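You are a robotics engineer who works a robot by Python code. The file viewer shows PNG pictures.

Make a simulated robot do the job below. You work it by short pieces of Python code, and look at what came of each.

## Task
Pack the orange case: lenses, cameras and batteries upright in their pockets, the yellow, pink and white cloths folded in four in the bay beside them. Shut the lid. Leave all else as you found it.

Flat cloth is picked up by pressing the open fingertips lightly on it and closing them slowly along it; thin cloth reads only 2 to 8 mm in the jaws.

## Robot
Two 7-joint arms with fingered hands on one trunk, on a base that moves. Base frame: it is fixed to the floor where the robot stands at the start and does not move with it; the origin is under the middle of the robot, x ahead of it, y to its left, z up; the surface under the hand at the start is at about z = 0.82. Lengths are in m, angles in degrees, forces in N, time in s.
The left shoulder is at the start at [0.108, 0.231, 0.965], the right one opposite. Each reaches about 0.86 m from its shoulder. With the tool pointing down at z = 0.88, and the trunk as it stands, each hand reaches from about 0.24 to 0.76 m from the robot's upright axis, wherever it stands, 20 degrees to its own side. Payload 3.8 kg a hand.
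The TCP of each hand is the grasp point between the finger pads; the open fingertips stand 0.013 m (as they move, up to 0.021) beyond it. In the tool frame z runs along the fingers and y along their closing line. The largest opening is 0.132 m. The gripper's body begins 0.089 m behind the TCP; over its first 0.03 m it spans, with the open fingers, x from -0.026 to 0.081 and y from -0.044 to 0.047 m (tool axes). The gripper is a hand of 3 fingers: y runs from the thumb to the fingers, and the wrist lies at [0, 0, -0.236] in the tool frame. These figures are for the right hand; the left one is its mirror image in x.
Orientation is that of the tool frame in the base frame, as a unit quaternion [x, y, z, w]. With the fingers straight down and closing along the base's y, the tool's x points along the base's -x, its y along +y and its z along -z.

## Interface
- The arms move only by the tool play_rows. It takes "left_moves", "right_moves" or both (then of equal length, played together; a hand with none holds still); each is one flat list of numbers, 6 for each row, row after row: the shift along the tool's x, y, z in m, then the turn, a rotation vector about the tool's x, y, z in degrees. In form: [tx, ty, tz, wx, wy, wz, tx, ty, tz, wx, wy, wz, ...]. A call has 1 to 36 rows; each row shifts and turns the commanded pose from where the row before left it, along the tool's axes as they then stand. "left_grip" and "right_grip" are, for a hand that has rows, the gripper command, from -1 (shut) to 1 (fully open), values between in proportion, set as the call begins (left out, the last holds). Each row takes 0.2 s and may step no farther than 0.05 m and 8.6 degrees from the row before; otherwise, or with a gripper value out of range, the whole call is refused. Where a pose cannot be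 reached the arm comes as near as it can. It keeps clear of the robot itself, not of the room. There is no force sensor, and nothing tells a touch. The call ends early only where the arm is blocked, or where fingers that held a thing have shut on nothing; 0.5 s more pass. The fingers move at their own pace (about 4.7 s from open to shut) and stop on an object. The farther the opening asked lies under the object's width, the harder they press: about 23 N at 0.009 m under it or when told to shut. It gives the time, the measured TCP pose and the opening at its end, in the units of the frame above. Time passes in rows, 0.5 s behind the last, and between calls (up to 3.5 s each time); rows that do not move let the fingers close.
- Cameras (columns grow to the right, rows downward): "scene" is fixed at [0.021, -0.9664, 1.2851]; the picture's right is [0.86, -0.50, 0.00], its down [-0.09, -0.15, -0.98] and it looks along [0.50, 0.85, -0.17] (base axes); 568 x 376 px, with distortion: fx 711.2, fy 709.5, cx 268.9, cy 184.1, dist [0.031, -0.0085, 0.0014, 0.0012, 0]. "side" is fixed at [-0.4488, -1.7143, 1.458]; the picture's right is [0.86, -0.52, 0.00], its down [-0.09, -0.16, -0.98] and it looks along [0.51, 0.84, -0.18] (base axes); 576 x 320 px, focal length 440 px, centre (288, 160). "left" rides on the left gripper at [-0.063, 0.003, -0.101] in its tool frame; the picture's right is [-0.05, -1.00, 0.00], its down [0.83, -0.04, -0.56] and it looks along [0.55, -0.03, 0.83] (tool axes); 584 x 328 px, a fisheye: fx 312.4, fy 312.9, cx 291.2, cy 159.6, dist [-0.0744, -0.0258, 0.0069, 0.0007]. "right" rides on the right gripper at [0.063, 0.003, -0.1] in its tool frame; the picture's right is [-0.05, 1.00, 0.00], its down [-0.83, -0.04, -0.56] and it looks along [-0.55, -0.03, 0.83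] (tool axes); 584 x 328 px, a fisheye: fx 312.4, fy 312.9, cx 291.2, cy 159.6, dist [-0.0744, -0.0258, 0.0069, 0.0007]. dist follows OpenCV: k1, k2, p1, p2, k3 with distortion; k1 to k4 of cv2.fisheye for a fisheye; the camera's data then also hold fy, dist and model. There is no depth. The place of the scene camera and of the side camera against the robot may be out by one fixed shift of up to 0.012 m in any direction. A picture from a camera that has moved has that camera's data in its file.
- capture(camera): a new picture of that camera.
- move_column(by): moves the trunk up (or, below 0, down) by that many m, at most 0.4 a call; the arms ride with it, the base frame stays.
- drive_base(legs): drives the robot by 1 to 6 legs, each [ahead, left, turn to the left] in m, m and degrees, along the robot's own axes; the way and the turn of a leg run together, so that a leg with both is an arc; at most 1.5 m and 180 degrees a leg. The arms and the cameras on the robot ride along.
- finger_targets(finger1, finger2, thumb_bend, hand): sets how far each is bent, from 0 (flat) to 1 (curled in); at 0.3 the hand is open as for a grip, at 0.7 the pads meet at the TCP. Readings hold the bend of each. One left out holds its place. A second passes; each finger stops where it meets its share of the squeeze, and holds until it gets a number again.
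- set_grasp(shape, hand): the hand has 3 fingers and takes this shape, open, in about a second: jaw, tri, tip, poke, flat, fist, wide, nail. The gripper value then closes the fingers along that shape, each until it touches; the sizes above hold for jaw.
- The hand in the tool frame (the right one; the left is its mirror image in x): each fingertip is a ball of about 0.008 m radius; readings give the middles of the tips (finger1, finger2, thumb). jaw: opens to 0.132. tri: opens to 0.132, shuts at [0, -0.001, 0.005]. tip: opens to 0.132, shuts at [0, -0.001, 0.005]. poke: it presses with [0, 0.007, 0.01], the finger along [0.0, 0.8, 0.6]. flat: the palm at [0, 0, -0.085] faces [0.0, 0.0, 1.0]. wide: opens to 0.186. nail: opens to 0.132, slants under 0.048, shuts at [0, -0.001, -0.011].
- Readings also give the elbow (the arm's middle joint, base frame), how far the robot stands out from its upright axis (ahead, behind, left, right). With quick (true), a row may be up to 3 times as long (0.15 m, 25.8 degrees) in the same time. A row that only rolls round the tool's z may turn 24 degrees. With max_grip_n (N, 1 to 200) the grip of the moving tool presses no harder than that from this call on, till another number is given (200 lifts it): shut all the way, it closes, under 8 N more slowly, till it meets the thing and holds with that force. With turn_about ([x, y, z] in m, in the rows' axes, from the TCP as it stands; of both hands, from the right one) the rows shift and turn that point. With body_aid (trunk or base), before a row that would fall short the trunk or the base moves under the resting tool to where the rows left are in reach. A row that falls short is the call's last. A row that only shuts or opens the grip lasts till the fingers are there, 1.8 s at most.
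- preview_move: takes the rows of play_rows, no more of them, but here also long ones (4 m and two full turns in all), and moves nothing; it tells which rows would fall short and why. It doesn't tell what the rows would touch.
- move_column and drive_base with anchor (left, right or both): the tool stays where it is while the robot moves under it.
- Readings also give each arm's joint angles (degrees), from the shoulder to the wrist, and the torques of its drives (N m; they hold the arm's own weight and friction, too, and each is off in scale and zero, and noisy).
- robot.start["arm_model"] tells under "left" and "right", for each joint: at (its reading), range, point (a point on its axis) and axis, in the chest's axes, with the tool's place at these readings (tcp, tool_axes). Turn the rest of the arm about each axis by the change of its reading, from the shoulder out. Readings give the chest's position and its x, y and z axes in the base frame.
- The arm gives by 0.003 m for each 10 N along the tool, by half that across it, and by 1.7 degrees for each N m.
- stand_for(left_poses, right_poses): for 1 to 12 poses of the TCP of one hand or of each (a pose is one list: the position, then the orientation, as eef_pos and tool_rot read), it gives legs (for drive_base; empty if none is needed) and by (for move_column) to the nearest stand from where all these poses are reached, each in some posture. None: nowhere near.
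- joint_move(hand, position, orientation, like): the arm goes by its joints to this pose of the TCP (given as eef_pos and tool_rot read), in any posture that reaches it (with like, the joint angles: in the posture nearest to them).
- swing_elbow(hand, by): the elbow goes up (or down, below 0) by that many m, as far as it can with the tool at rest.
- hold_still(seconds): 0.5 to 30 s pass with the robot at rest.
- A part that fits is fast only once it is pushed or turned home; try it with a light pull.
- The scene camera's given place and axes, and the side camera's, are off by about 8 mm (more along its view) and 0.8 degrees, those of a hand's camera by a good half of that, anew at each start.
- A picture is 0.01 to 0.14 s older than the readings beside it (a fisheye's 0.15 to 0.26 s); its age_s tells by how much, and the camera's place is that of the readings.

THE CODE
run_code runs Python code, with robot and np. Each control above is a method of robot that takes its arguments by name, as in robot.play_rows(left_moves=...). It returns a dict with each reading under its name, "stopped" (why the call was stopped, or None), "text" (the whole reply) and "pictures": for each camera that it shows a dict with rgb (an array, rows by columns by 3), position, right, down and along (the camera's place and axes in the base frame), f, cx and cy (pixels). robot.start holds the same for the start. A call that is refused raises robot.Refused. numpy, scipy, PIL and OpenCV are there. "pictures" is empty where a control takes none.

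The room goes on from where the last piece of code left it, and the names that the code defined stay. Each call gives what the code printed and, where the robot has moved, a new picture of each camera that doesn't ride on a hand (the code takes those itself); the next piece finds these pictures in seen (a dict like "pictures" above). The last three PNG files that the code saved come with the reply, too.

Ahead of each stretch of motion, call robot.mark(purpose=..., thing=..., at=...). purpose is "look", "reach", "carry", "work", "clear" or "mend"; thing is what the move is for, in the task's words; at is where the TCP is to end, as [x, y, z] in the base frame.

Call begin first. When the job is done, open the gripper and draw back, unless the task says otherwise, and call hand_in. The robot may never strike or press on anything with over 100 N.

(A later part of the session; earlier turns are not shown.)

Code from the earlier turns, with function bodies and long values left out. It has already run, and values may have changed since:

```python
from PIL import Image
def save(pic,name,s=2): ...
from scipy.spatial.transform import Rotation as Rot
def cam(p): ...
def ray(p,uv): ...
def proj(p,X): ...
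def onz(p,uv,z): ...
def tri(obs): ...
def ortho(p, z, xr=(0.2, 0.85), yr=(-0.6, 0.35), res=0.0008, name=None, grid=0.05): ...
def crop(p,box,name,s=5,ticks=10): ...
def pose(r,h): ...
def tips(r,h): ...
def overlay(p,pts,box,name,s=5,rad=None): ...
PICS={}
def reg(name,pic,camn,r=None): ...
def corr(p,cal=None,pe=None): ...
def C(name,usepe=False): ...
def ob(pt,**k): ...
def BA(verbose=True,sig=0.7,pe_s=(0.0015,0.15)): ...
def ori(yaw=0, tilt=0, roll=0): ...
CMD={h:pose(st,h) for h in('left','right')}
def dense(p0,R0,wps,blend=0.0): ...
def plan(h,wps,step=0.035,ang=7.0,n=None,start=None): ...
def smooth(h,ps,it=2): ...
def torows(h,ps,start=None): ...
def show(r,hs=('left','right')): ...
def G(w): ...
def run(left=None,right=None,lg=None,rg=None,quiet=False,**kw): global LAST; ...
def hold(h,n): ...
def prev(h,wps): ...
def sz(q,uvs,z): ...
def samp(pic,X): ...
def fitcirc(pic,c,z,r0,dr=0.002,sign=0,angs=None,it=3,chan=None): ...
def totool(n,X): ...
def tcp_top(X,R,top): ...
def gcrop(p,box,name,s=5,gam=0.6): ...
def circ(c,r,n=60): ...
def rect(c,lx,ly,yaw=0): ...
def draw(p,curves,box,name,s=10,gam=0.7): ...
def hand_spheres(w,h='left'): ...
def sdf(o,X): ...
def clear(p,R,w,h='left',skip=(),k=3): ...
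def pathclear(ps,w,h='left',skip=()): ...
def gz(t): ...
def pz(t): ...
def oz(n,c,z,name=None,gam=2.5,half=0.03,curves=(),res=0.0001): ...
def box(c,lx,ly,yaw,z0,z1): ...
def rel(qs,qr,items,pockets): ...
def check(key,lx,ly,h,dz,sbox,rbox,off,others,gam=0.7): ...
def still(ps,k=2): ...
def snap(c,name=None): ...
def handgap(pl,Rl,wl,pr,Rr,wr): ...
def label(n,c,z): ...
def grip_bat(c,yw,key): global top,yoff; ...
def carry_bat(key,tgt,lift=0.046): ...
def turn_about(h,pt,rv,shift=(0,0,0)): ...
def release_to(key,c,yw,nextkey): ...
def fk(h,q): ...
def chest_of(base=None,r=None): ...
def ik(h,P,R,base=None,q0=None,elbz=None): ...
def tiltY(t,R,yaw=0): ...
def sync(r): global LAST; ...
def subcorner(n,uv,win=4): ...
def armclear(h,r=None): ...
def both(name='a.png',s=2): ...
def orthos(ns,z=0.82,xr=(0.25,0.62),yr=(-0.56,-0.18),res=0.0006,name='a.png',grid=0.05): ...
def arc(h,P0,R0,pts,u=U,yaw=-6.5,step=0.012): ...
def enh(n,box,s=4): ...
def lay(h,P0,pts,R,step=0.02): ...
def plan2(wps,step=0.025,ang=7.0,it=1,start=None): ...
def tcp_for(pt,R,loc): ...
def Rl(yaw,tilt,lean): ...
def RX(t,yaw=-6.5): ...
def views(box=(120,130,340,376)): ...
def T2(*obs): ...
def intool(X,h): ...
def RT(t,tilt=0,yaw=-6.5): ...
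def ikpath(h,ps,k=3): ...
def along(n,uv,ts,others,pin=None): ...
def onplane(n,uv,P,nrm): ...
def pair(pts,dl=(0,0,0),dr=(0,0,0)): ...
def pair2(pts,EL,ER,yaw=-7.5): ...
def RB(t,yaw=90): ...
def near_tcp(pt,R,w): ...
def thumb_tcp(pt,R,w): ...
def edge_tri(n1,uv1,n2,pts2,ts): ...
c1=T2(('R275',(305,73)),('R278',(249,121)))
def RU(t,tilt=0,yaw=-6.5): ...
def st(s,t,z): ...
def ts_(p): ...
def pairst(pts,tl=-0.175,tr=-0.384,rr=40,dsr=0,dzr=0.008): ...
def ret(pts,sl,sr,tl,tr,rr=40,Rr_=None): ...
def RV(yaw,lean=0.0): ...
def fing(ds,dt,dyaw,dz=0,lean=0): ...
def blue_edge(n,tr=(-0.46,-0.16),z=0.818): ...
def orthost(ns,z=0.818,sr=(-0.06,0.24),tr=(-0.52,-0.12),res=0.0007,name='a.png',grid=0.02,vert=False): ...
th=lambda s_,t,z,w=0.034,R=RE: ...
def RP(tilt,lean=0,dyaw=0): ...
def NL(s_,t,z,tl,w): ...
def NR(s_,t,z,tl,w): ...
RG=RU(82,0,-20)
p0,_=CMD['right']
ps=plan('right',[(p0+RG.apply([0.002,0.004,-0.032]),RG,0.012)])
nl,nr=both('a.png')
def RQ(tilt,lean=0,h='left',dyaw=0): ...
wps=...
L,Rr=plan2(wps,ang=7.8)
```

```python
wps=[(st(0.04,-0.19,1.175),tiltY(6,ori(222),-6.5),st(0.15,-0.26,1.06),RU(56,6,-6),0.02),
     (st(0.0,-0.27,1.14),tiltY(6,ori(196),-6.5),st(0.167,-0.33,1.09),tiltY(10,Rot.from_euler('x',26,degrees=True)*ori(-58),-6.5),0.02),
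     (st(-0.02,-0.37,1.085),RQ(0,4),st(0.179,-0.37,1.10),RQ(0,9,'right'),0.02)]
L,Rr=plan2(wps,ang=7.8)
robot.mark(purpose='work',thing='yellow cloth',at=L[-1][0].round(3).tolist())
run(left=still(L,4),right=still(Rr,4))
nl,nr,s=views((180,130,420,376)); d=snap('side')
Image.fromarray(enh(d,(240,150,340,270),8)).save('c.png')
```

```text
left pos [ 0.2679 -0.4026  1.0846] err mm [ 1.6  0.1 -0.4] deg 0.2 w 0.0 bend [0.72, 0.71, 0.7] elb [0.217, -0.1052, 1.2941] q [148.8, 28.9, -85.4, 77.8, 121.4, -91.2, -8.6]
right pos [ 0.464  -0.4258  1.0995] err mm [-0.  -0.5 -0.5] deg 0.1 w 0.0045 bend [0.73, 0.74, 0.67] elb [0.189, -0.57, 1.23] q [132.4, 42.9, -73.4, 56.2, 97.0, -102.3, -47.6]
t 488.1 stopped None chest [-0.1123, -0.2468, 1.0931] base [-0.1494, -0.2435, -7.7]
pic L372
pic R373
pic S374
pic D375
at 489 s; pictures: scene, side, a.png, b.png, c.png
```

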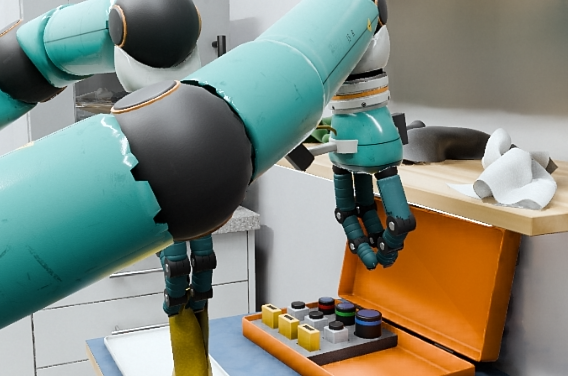

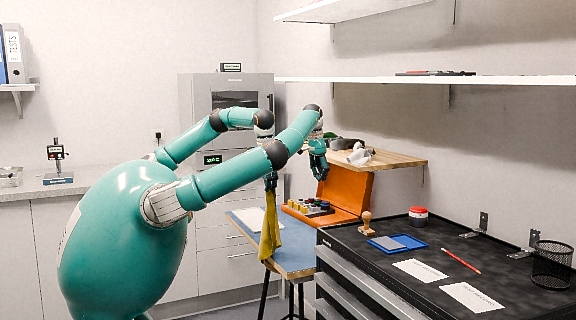

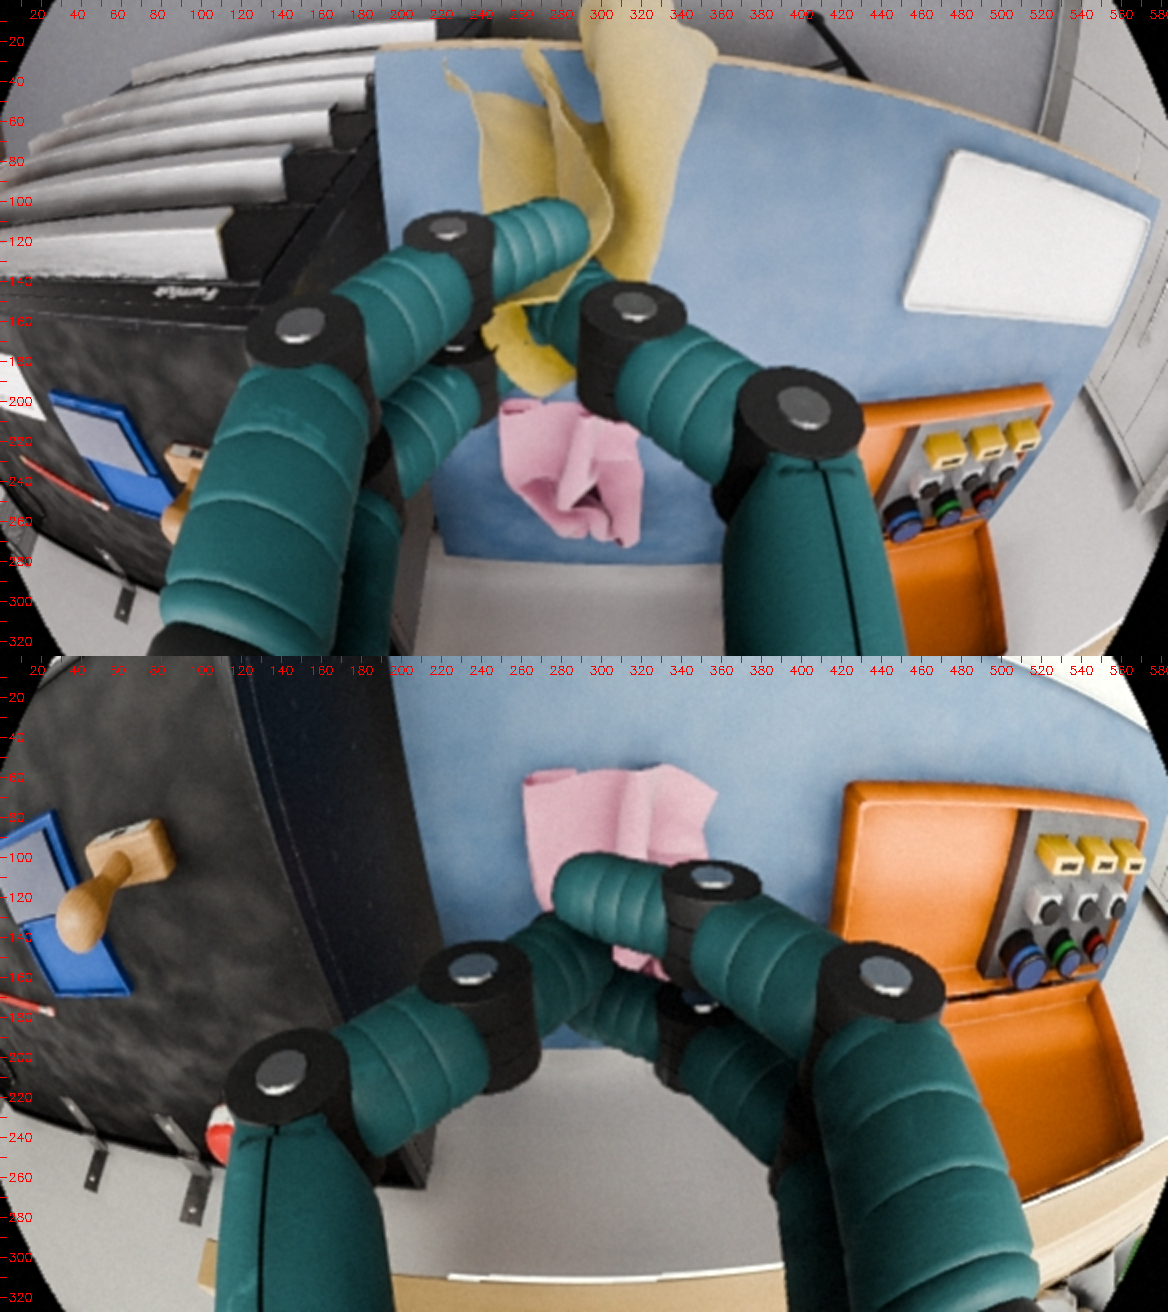

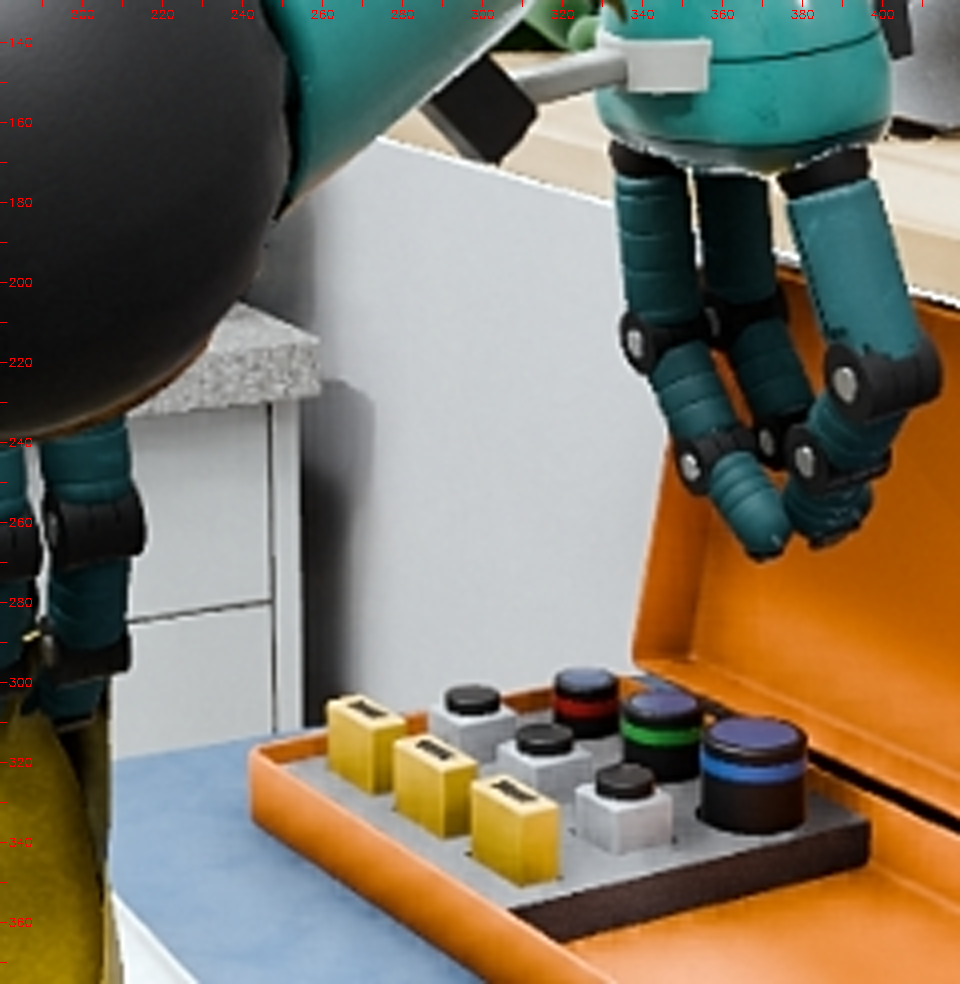

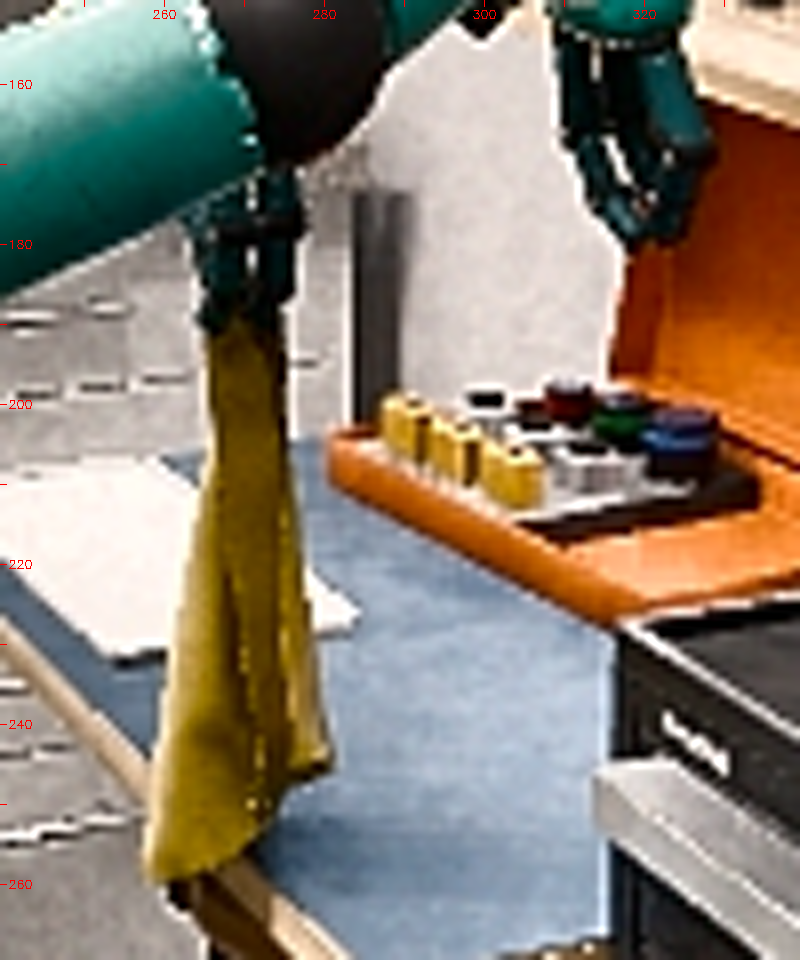

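```python
RG=RU(82,0,-20)
wps=[(st(0.01,-0.28,1.15),tiltY(5,ori(190),-6.5),st(0.16,-0.385,1.075),tiltY(8,Rot.from_euler('x',28,degrees=True)*ori(-55),-6.5),0.025),
     (st(0.07,-0.19,1.195),tiltY(5,ori(218),-6.5),st(0.085,-0.325,1.02),RG,0.025)]
L,Rr=plan2(wps,ang=8.2)
print(len(L),min(handgap(*a,0,*b,0.03) for a,b in zip(L,Rr)),pathclear(Rr,0.03,'right'))
robot.mark(purpose='mend',thing='yellow cloth corner',at=Rr[-1][0].round(3).tolist())
run(left=still(L,7),right=still(Rr,7),rg=G(0.03))
nl,nr,s=views((140,130,360,376))
```

```text
17 0.03953633066087726 [('shelf', 53.8), ('chest', 61.0), ('stamp', 105.0), ('upper', 119.0)]
left pos [ 0.3767 -0.2342  1.1952] err mm [ 0.6 -0.1  0.2] deg 0.2 w 0.0 bend [0.71, 0.72, 0.7] elb [0.2039, 0.003, 1.326] q [154.3, 48.5, -92.5, 67.4, 123.5, -104.4, 8.5]
right pos [ 0.3763 -0.3711  1.0195] err mm [ 0.6 -1.2 -0.5] deg 0.2 w 0.0318 bend [0.61, 0.61, 0.6] elb [0.0539, -0.765, 1.025] q [69.8, 70.6, -40.0, 107.6, 143.8, -32.0, 25.6]
t 494.0 stopped None chest [-0.1119, -0.2468, 1.0924] base [-0.1494, -0.2435, -7.7]
pic L376
pic R377
pic S378
at 495 s; pictures: scene, side, a.png, b.png
```

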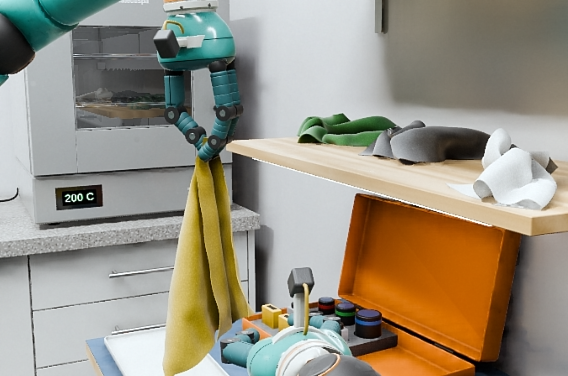

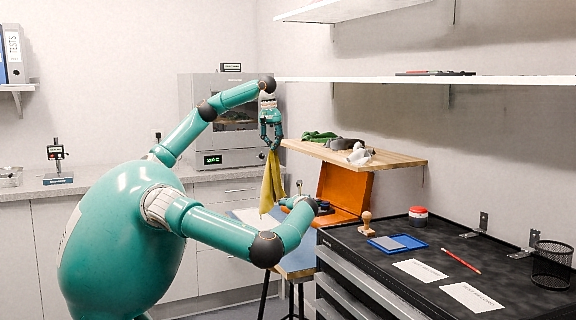

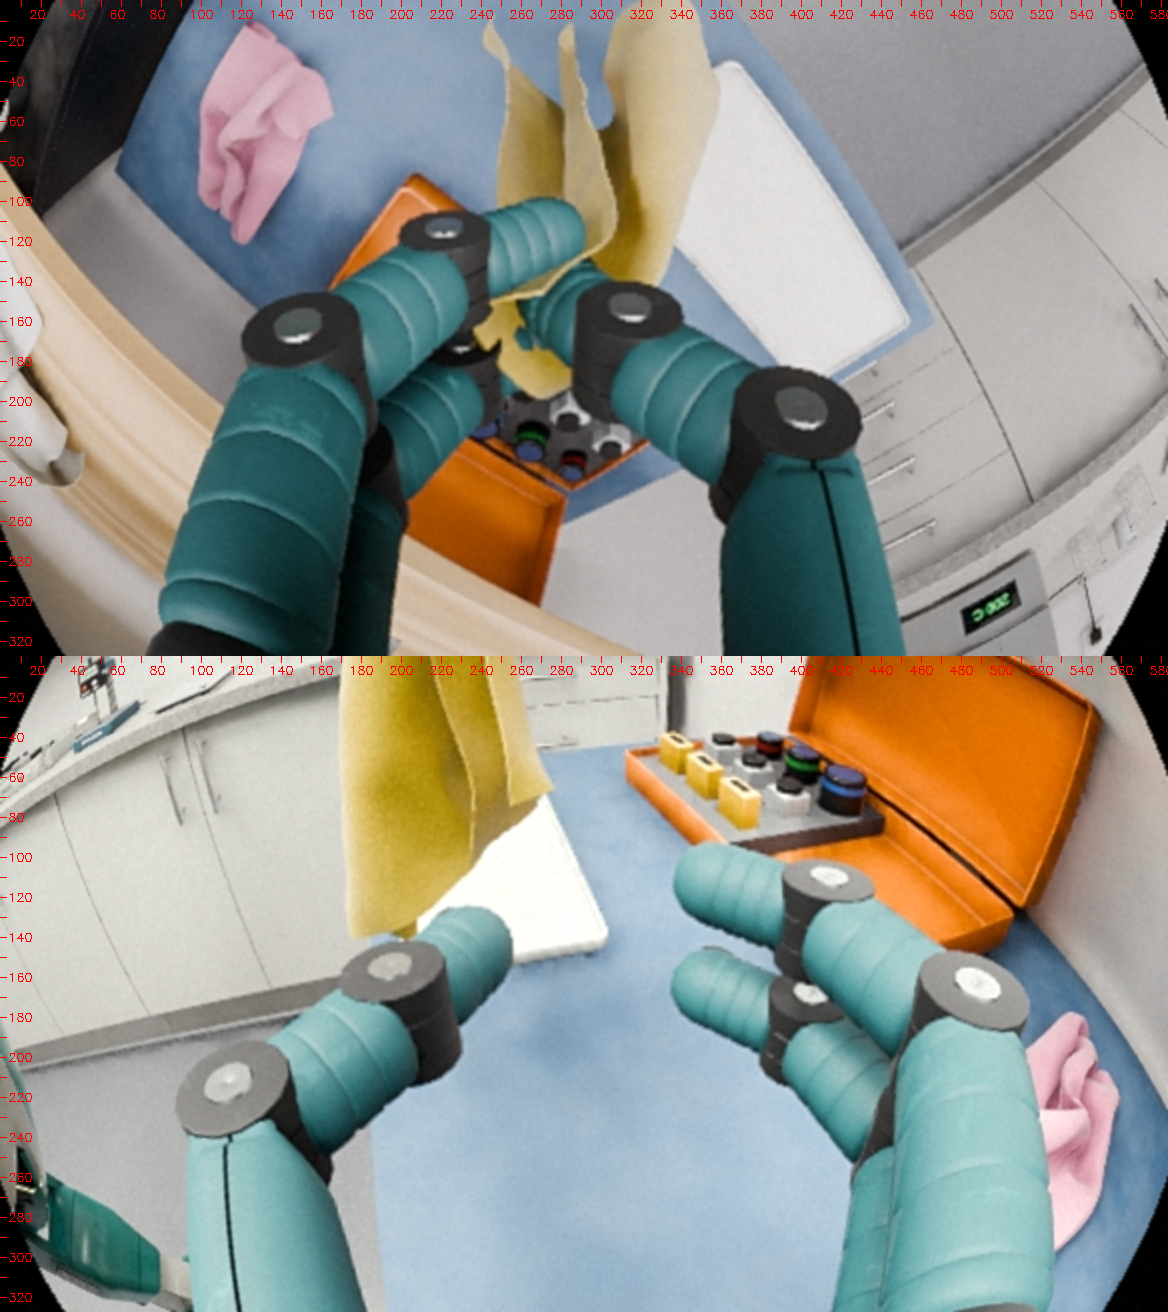

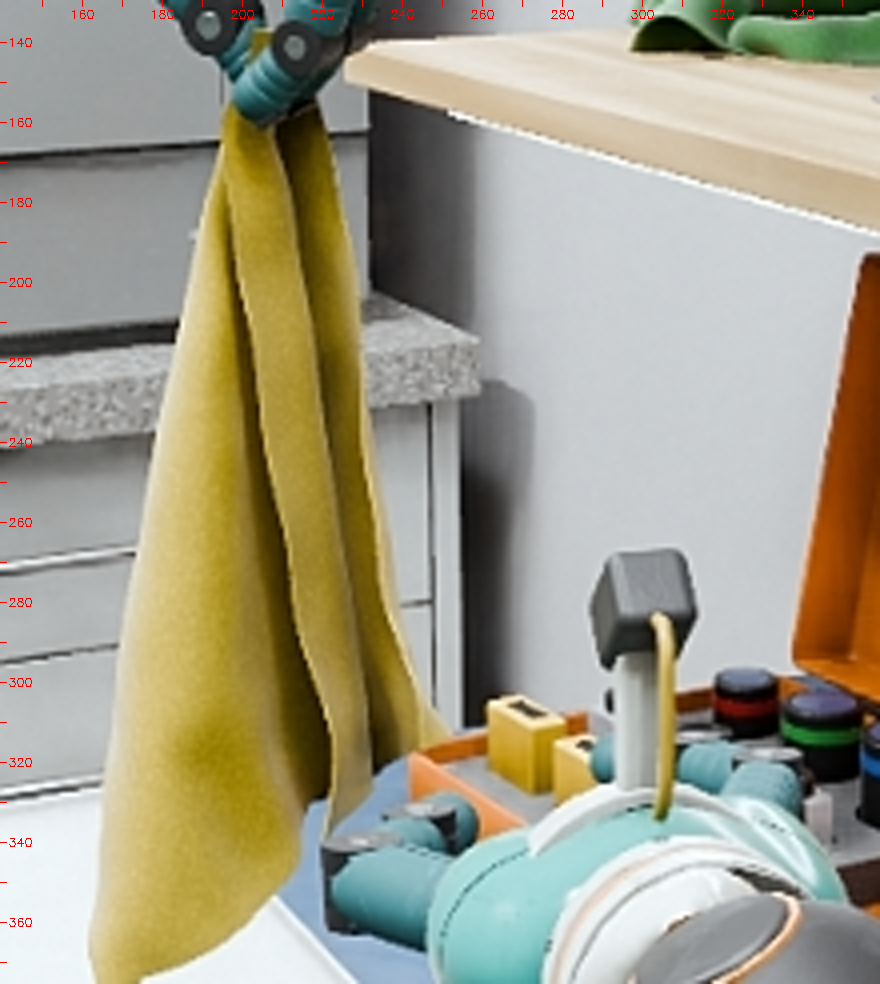

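```python
import inspect
r=robot.hold_still(seconds=0.5); LAST=r
print(views(box=(140,170,340,376)))
show(LAST,['left','right'])
```

```text
pic L379
pic R380
pic S381
('L379', 'R380', 'S381')
left pos [ 0.3767 -0.2341  1.1952] err mm [ 0.6 -0.   0.2] deg 0.2 w 0.0 bend [0.71, 0.72, 0.7] elb [0.2039, 0.003, 1.326] q [154.3, 48.5, -92.5, 67.4, 123.5, -104.4, 8.5]
right pos [ 0.3763 -0.3711  1.0195] err mm [ 0.6 -1.2 -0.5] deg 0.1 w 0.0318 bend [0.61, 0.61, 0.6] elb [0.0539, -0.765, 1.025] q [69.8, 70.6, -40.0, 107.6, 143.8, -32.0, 25.6]
t 497.2 stopped None chest [-0.1119, -0.2468, 1.0924] base [-0.1494, -0.2435, -7.7]
at 497 s; pictures: scene, side, a.png, b.png
```

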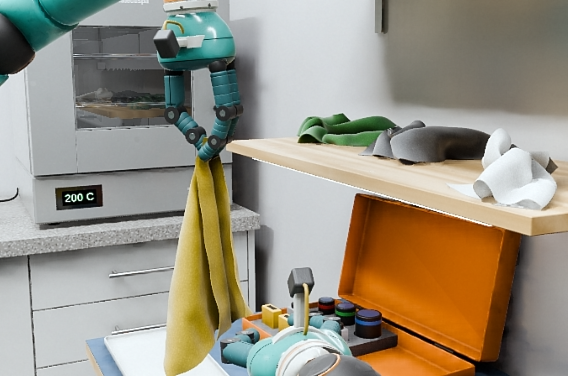

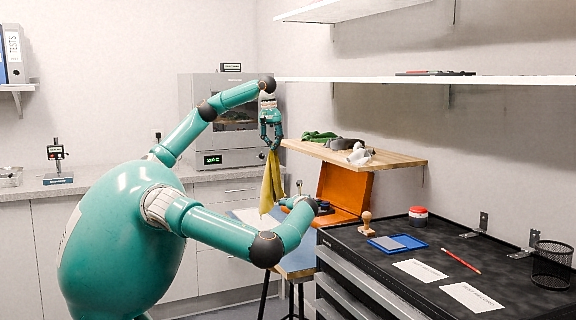

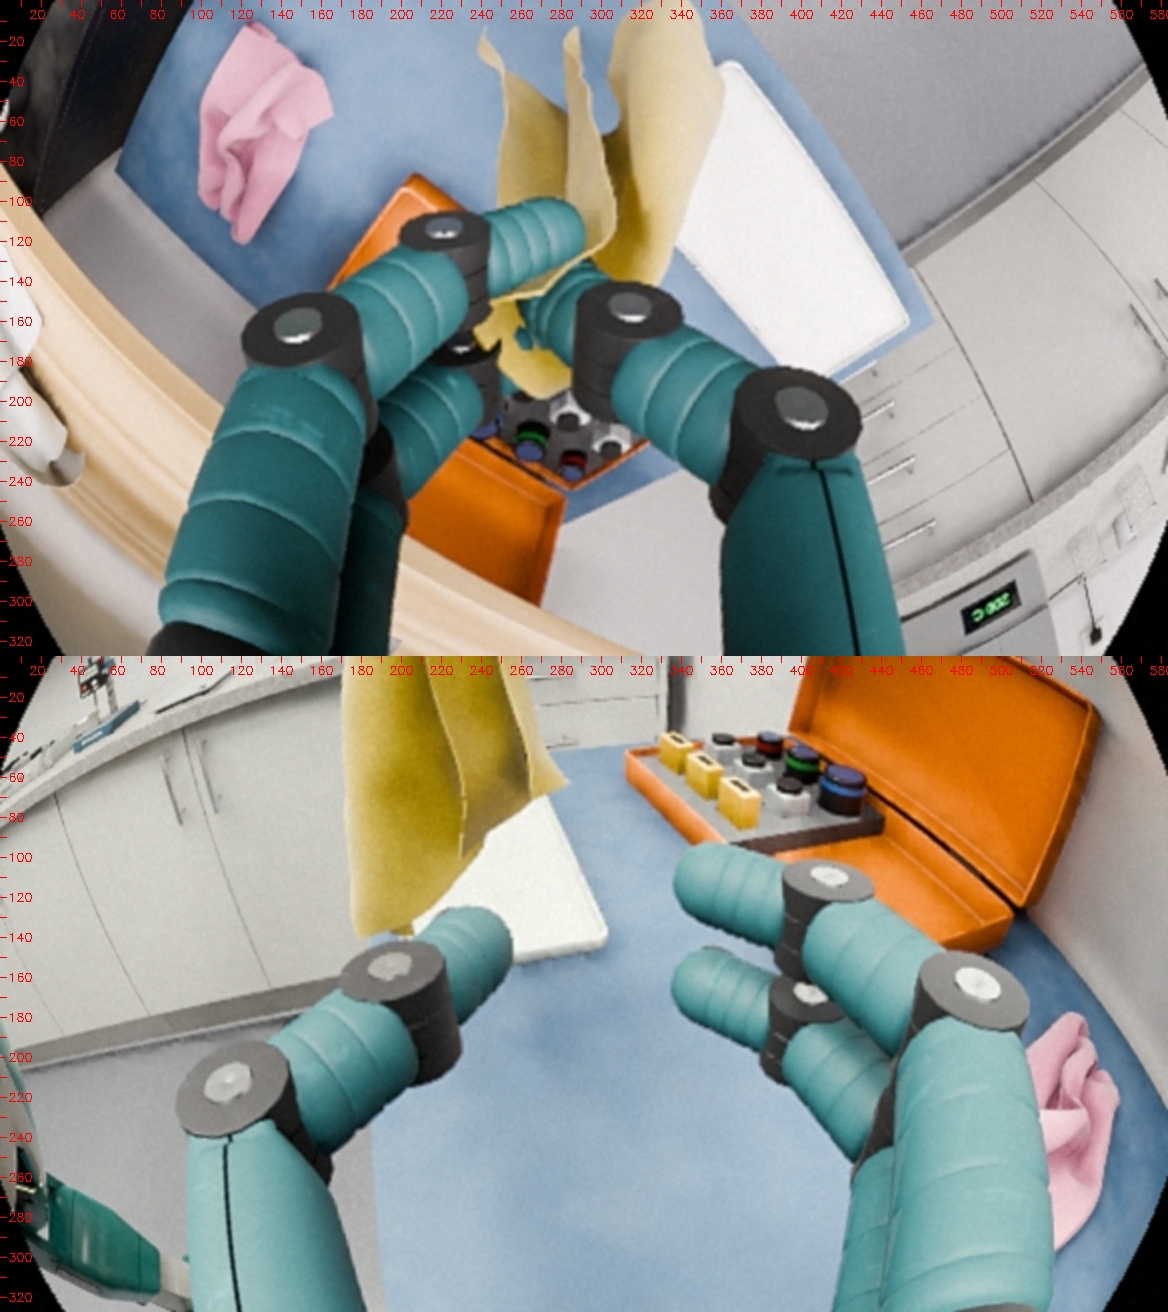

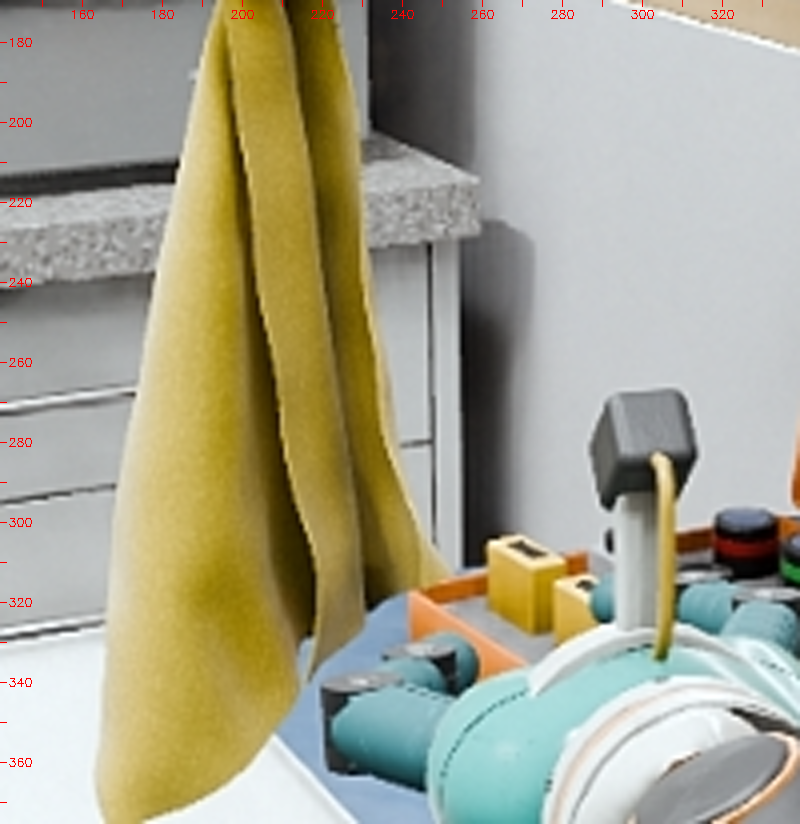

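```python
a=crop(PICS['L379'],(220,0,340,110),None,8)
b=crop(PICS['R380'],(190,0,310,110),None,8)
Image.fromarray(np.hstack([a,b])).save('a.png')
T2(('L379',(242,12)),('R380',(284,62)),('S381',(252,314)))
T2(('L379',(242,12)),('R380',(284,62)))
T2(('L379',(286,13)),('R380',(230,100)),('S381',(216,340)))
T2(('L379',(286,13)),('R380',(230,100)))
```

```text
[ 0.3983 -0.2885  1.0119] [0.0036, 0.0042, 0.0033]
[ 0.3971 -0.2881  1.015 ] [0.0032, 0.0032]
[ 0.3719 -0.2533  0.9753] [0.0046, 0.0048, 0.003]
[ 0.3716 -0.2541  0.9794] [0.0041, 0.0041]
at 497 s; pictures: a.png
```

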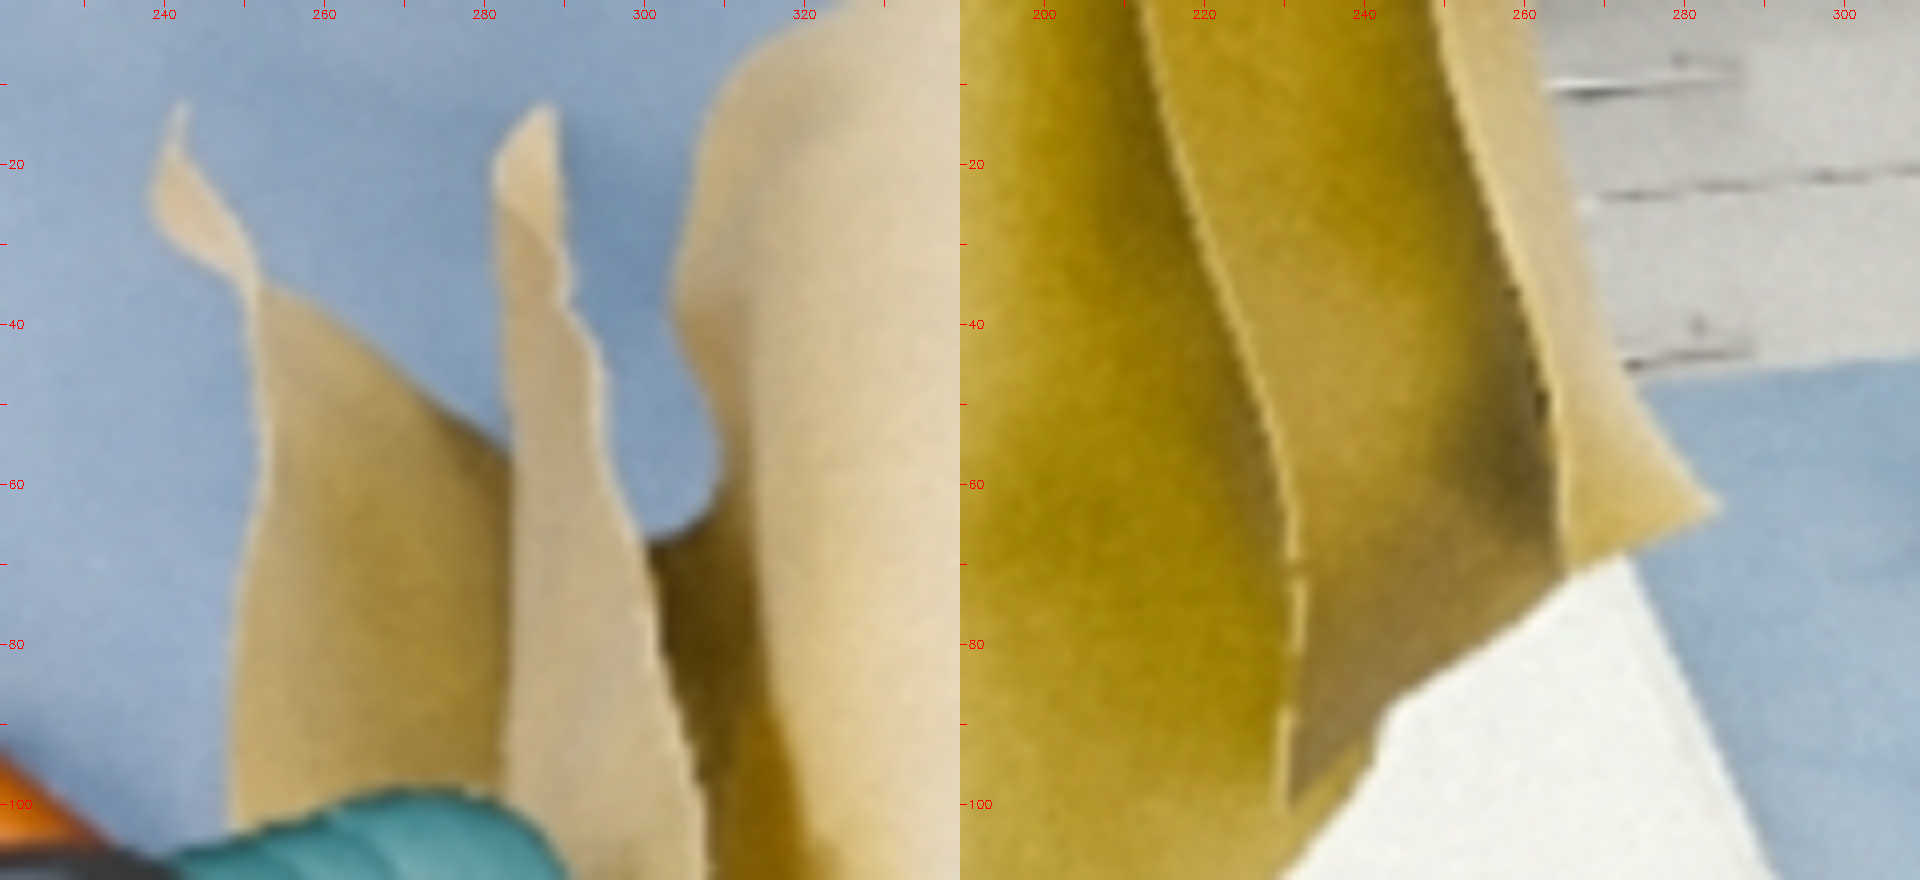

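```python
for a_,b_ in [((242.5,12),(265,72)),((238,25),(284,62)),((242.5,12),(284,62)),((238,25),(265,72)),((288,12),(230,100)),((281,20),(241,95)),((252,35),(265,72)),((283,57),(243,88))]:
    print(a_,b_,end=' '); X=T2(('L379',a_),('R380',b_)); print('   scene',proj(C('S381'),X).round(0),'tool',intool(X,'right'))
Image.fromarray(enh('S381',(200,250,270,350),10)).save('a.png')
```

```text
(242.5, 12) (265, 72) [ 0.3912 -0.287   1.0116] [0.003, 0.003]
   scene [[244. 313.]] tool [ 0.004  -0.0146  0.0844]
(238, 25) (284, 62) [ 0.4044 -0.2822  1.0133] [0.0023, 0.0023]
   scene [[252. 308.]] tool [ 0.007  -0.0038  0.0931]
(242.5, 12) (284, 62) [ 0.397  -0.2878  1.0148] [0.0034, 0.0034]
   scene [[249. 309.]] tool [ 0.0074 -0.0089  0.0852]
(238, 25) (265, 72) [ 0.3982 -0.2818  1.0108] [0.009, 0.009]
   scene [[247. 311.]] tool [ 0.0042 -0.0098  0.0917]
(288, 12) (230, 100) [ 0.3706 -0.2532  0.9786] [0.003, 0.003]
   scene [[215. 335.]] tool [-0.0251 -0.0455  0.1136]
(281, 20) (241, 95) [ 0.3805 -0.2529  0.9806] [0.0041, 0.0041]
   scene [[222. 331.]] tool [-0.0227 -0.0364  0.1169]
(252, 35) (265, 72) [ 0.4014 -0.2651  1.0022] [0.0081, 0.0081]
   scene [[243. 313.]] tool [-0.0019 -0.0125  0.1096]
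(283, 57) (243, 88) [ 0.399  -0.2249  0.9752] [0.0168, 0.0168]
   scene [[225. 325.]] tool [-0.0234 -0.0285  0.1499]
at 497 s; pictures: a.png
```

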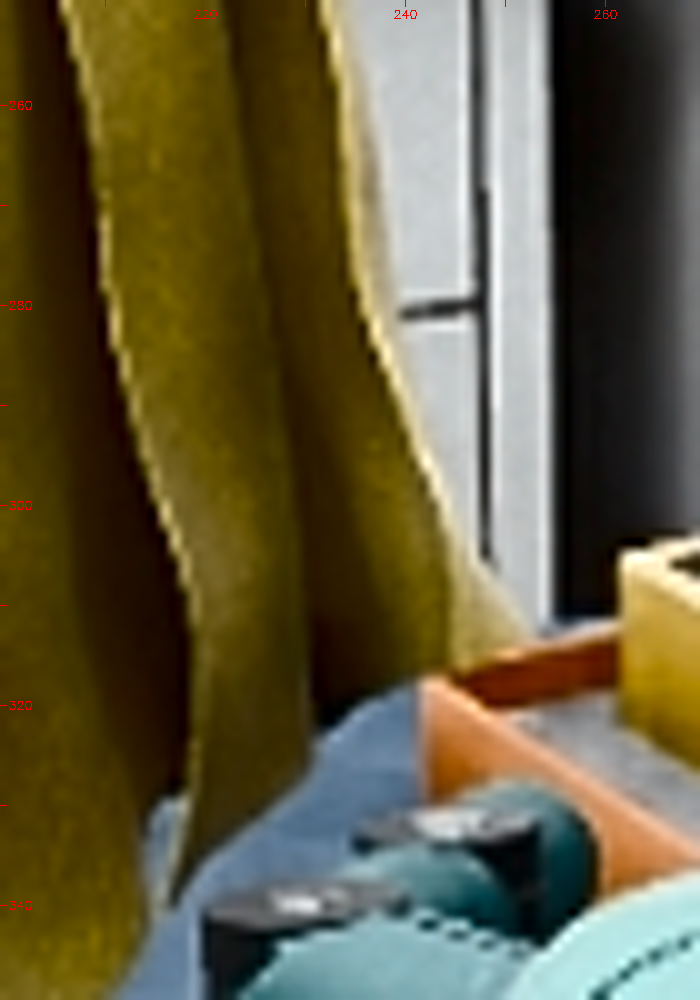

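```python
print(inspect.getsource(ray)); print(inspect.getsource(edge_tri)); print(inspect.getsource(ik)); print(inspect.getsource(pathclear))
def onray(n,uv,X):
    o,d=ray(C(n),uv); return o+d*np.dot(np.array(X)-o,d)
c1=onray('R380',(265,72),(0.3912,-0.287,1.0116)); bg=onray('R380',(284,62),(0.4044,-0.2822,1.0133))
print(c1,intool(c1,'right'),intool(bg,'right'))
```

```text
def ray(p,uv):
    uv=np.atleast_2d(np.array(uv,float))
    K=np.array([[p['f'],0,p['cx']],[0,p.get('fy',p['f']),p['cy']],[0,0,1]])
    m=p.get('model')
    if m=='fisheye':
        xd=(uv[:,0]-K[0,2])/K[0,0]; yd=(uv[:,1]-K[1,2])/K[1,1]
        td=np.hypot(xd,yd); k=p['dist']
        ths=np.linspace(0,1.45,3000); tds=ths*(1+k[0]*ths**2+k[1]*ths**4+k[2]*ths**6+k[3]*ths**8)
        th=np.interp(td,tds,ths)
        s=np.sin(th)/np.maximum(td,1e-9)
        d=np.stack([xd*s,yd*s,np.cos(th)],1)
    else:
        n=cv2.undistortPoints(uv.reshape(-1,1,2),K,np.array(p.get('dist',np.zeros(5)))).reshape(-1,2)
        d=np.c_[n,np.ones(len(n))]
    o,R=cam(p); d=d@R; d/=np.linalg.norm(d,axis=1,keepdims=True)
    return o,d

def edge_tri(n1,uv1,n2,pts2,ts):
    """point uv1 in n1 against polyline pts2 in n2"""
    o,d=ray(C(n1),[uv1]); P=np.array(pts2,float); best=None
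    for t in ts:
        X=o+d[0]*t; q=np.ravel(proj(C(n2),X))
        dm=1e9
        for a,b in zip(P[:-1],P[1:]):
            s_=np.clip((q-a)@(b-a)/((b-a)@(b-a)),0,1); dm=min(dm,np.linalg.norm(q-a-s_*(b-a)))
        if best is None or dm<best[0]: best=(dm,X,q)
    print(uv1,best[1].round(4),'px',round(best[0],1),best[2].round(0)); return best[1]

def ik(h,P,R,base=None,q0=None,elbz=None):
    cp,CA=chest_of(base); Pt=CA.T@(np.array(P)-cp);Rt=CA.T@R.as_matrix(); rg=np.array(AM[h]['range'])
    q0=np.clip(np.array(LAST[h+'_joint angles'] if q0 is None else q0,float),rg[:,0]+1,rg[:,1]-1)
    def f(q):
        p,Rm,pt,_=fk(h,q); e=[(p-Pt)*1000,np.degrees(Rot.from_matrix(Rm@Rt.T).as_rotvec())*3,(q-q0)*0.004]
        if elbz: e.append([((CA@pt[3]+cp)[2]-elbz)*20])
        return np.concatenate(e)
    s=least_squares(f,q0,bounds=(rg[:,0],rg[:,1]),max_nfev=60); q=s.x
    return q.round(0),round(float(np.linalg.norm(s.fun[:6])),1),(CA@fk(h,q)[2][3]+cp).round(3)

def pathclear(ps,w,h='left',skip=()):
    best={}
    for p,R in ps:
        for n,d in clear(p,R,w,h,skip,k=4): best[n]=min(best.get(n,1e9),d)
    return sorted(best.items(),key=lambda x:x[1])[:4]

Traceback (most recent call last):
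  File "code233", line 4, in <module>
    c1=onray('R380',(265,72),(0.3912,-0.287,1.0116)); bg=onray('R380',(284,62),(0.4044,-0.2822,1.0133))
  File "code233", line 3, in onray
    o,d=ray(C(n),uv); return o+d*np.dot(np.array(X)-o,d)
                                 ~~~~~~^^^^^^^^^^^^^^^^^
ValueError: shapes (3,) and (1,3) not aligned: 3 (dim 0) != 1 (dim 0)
at 497 s; pictures: none, as the robot has not moved
```

```python
def onray(n,uv,X):
    o,d=ray(C(n),uv); d=d[0]; return o+d*np.dot(np.array(X)-o,d)
c1=onray('R380',(265,72),(0.3912,-0.287,1.0116)); bg=onray('R380',(284,62),(0.4044,-0.2822,1.0133))
print(c1,intool(c1,'right'),intool(bg,'right'))
Ledge=[(242.5,12),(247,24),(251,33),(253,52),(251,70),(249,100)]
for uv in [(264,55),(260,35),(255,18),(249,0)]:
    X=edge_tri('R380',uv,'L379',Ledge,np.arange(0.1,0.3,0.001)); print('   ',intool(X,'right'))
L2=[(288,12),(290,30),(294,45),(297,60),(301,75),(307,100)]
for uv in [(231,80),(231,62),(224,40),(212,0)]:
    X=edge_tri('R380',uv,'L379',L2,np.arange(0.1,0.3,0.001)); print('   ',intool(X,'right'))
```

```text
[ 0.3883 -0.2867  1.0108] [ 0.0032 -0.0175  0.0838] [ 0.0062 -0.006   0.0928]
(264, 55) [ 0.3888 -0.2865  1.0222] px 3.0 [245.  10.]
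    [ 0.0144 -0.017   0.0826]
(260, 35) [ 0.3878 -0.2857  1.0352] px 0.4 [243.  12.]
    [ 0.0274 -0.0182  0.0812]
(255, 18) [ 0.3865 -0.2832  1.0456] px 0.1 [244.  15.]
    [ 0.038  -0.0203  0.0816]
(249, 0) [ 0.3845 -0.281   1.057 ] px 0.1 [244.  17.]
    [ 0.0495 -0.0229  0.0814]
(231, 80) [ 0.3708 -0.2538  0.9945] px 0.2 [288.  12.]
    [-0.0095 -0.0451  0.1109]
(231, 62) [ 0.3734 -0.2496  1.0066] px 0.2 [289.  19.]
    [ 0.0032 -0.0441  0.1139]
(224, 40) [ 0.3708 -0.25    1.0247] px 0.2 [289.  20.]
    [ 0.0209 -0.0464  0.1102]
(212, 0) [ 0.3666 -0.2507  1.0559] px 0.1 [289.  23.]
    [ 0.0515 -0.0501  0.1036]
at 497 s; pictures: none, as the robot has not moved
```

```python
p0,R0=pose(LAST,'right'); RG=CMD['right'][1]
pg=CMD['right'][0]+RG.apply([0.018,-0.0105,0.104]); pm=CMD['right'][0]+RG.apply([0.017,-0.0105,0.062])
print(pg,handgap(*CMD['left'],0.0,pg,RG,0.032),ik('right',pg,RG))
robot.mark(purpose='reach',thing='yellow cloth corner',at=list(map(float,pg)))
ps=plan('right',[(pm,RG,0.025),(pg,RG,0.014)])
r=run(right=still(ps,2))
print(views(box=(140,170,340,376)))
```

```text
[ 0.402  -0.2672  1.0234] 0.10910449074357884 (array([ 87.,  60., -58., 105., 135., -19.,  36.]), 0.0, array([ 0.127, -0.713,  1.043]))
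right pos [ 0.4025 -0.2677  1.0226] err mm [ 0.5 -0.5 -0.8] deg 0.2 w 0.0318 bend [0.61, 0.61, 0.6] elb [0.1269, -0.7129, 1.0401] q [86.6, 60.2, -56.6, 105.2, 132.6, -19.7, 38.2]
t 499.4 stopped None chest [-0.1117, -0.2468, 1.0916] base [-0.1494, -0.2435, -7.7]
pic L382
pic R383
pic S384
('L382', 'R383', 'S384')
at 499 s; pictures: scene, side, a.png, b.png
```

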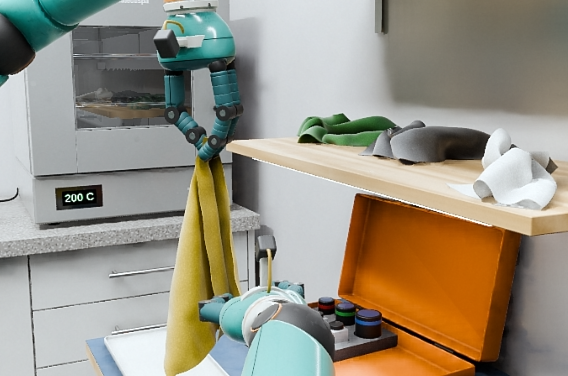

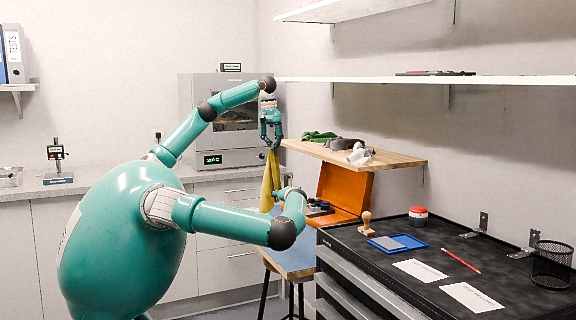

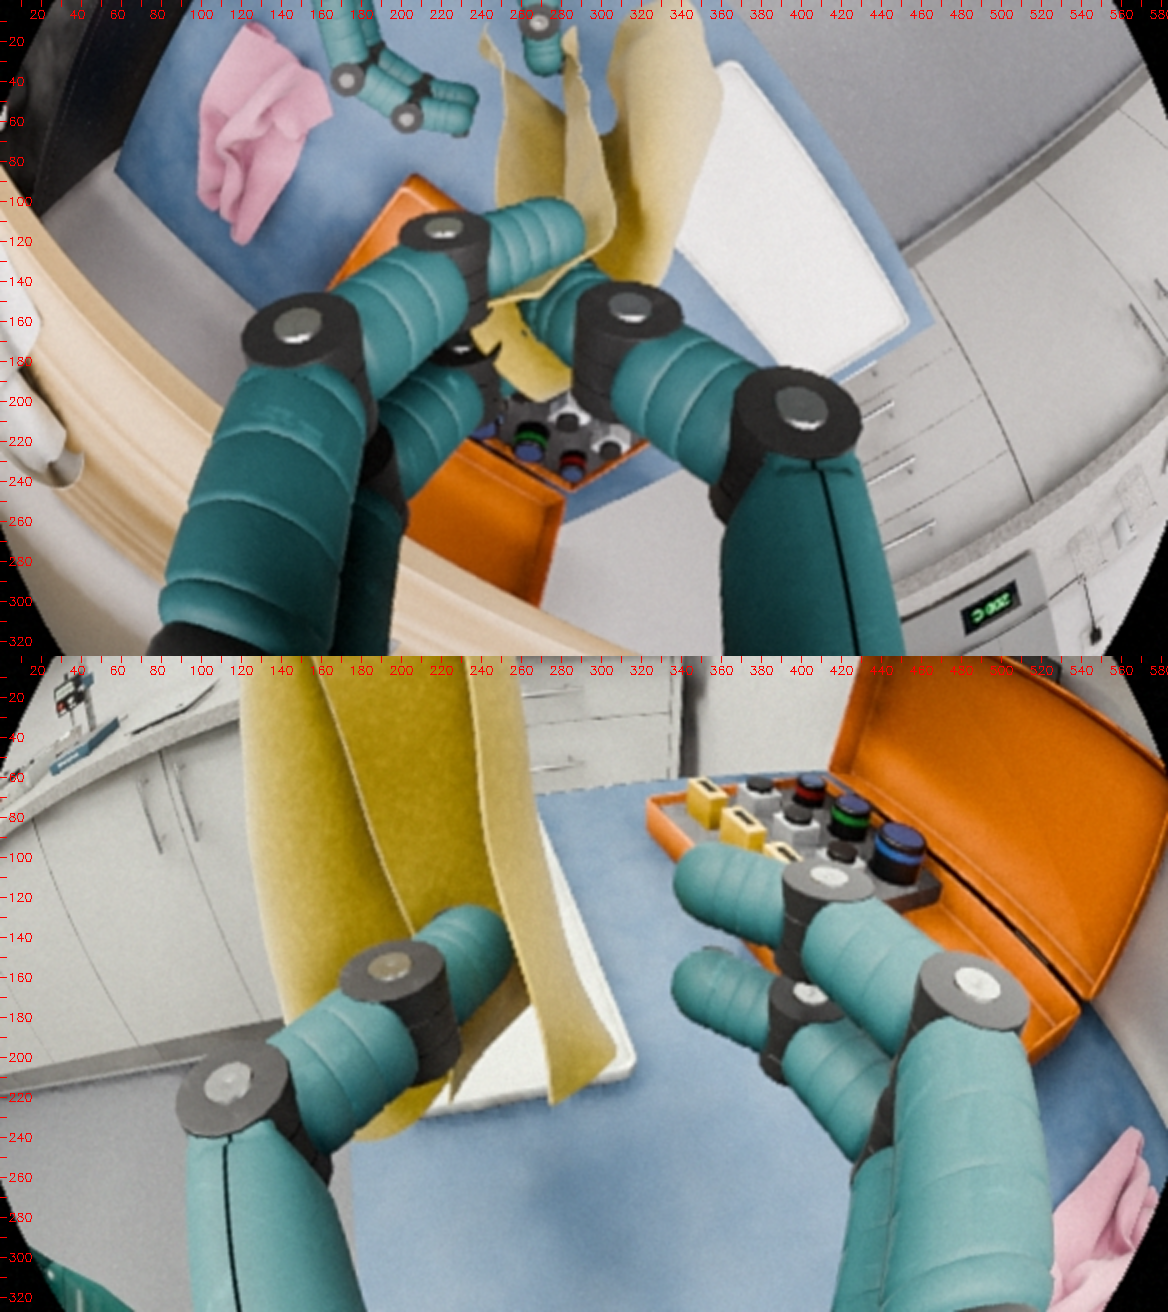

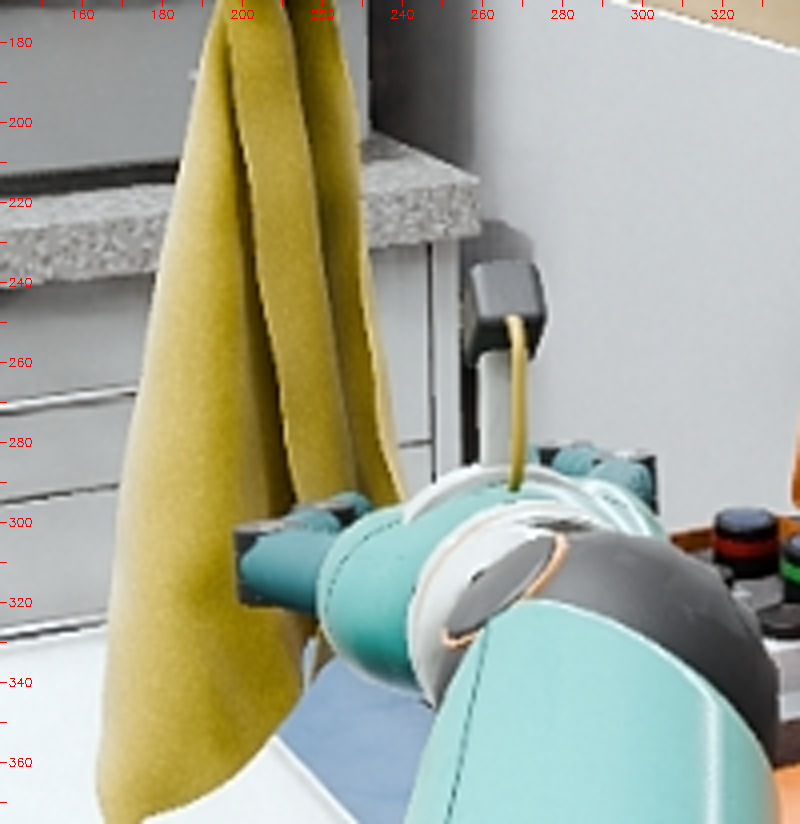

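```python
X=T2(('R380',(265,72)),('R383',(275,223))); print(intool(X,'right'))
X=T2(('R380',(284,62)),('R383',(308,200))); print(intool(X,'right'))
X=T2(('L382',(242.5,12)),('R383',(275,223))); print(intool(X,'right'))
print(proj(C('L382'),tips(LAST,'right')))
```

```text
[ 0.3873 -0.2886  1.0118] [0.0006, 0.0006]
[-0.0142 -0.0072 -0.023 ]
[ 0.4007 -0.2852  1.0142] [0.0005, 0.0005]
[-0.0107  0.0043 -0.0157]
[ 0.3903 -0.2879  1.0129] [0.0037, 0.0037]
[-0.0129 -0.0045 -0.0216]
[[232.2619  53.4724]
 [236.0455  44.2698]
 [276.8815  24.3962]]
at 499 s; pictures: none, as the robot has not moved
```

```python
robot.mark(purpose='reach',thing='yellow cloth corner',at=list(map(float,CMD['right'][0])))
r=run(right=hold('right',2),rg=-1)
print(views(box=(140,170,340,376)))
```

```text
right pos [ 0.4023 -0.2677  1.0227] err mm [ 0.3 -0.5 -0.7] deg 0.2 w 0.0 bend [0.71, 0.71, 0.7] elb [0.1269, -0.7129, 1.0401] q [86.6, 60.2, -56.6, 105.2, 132.6, -19.7, 38.2]
t 502.0 stopped None chest [-0.1118, -0.2467, 1.0917] base [-0.1494, -0.2435, -7.7]
pic L385
pic R386
pic S387
('L385', 'R386', 'S387')
at 502 s; pictures: scene, side, a.png, b.png
```

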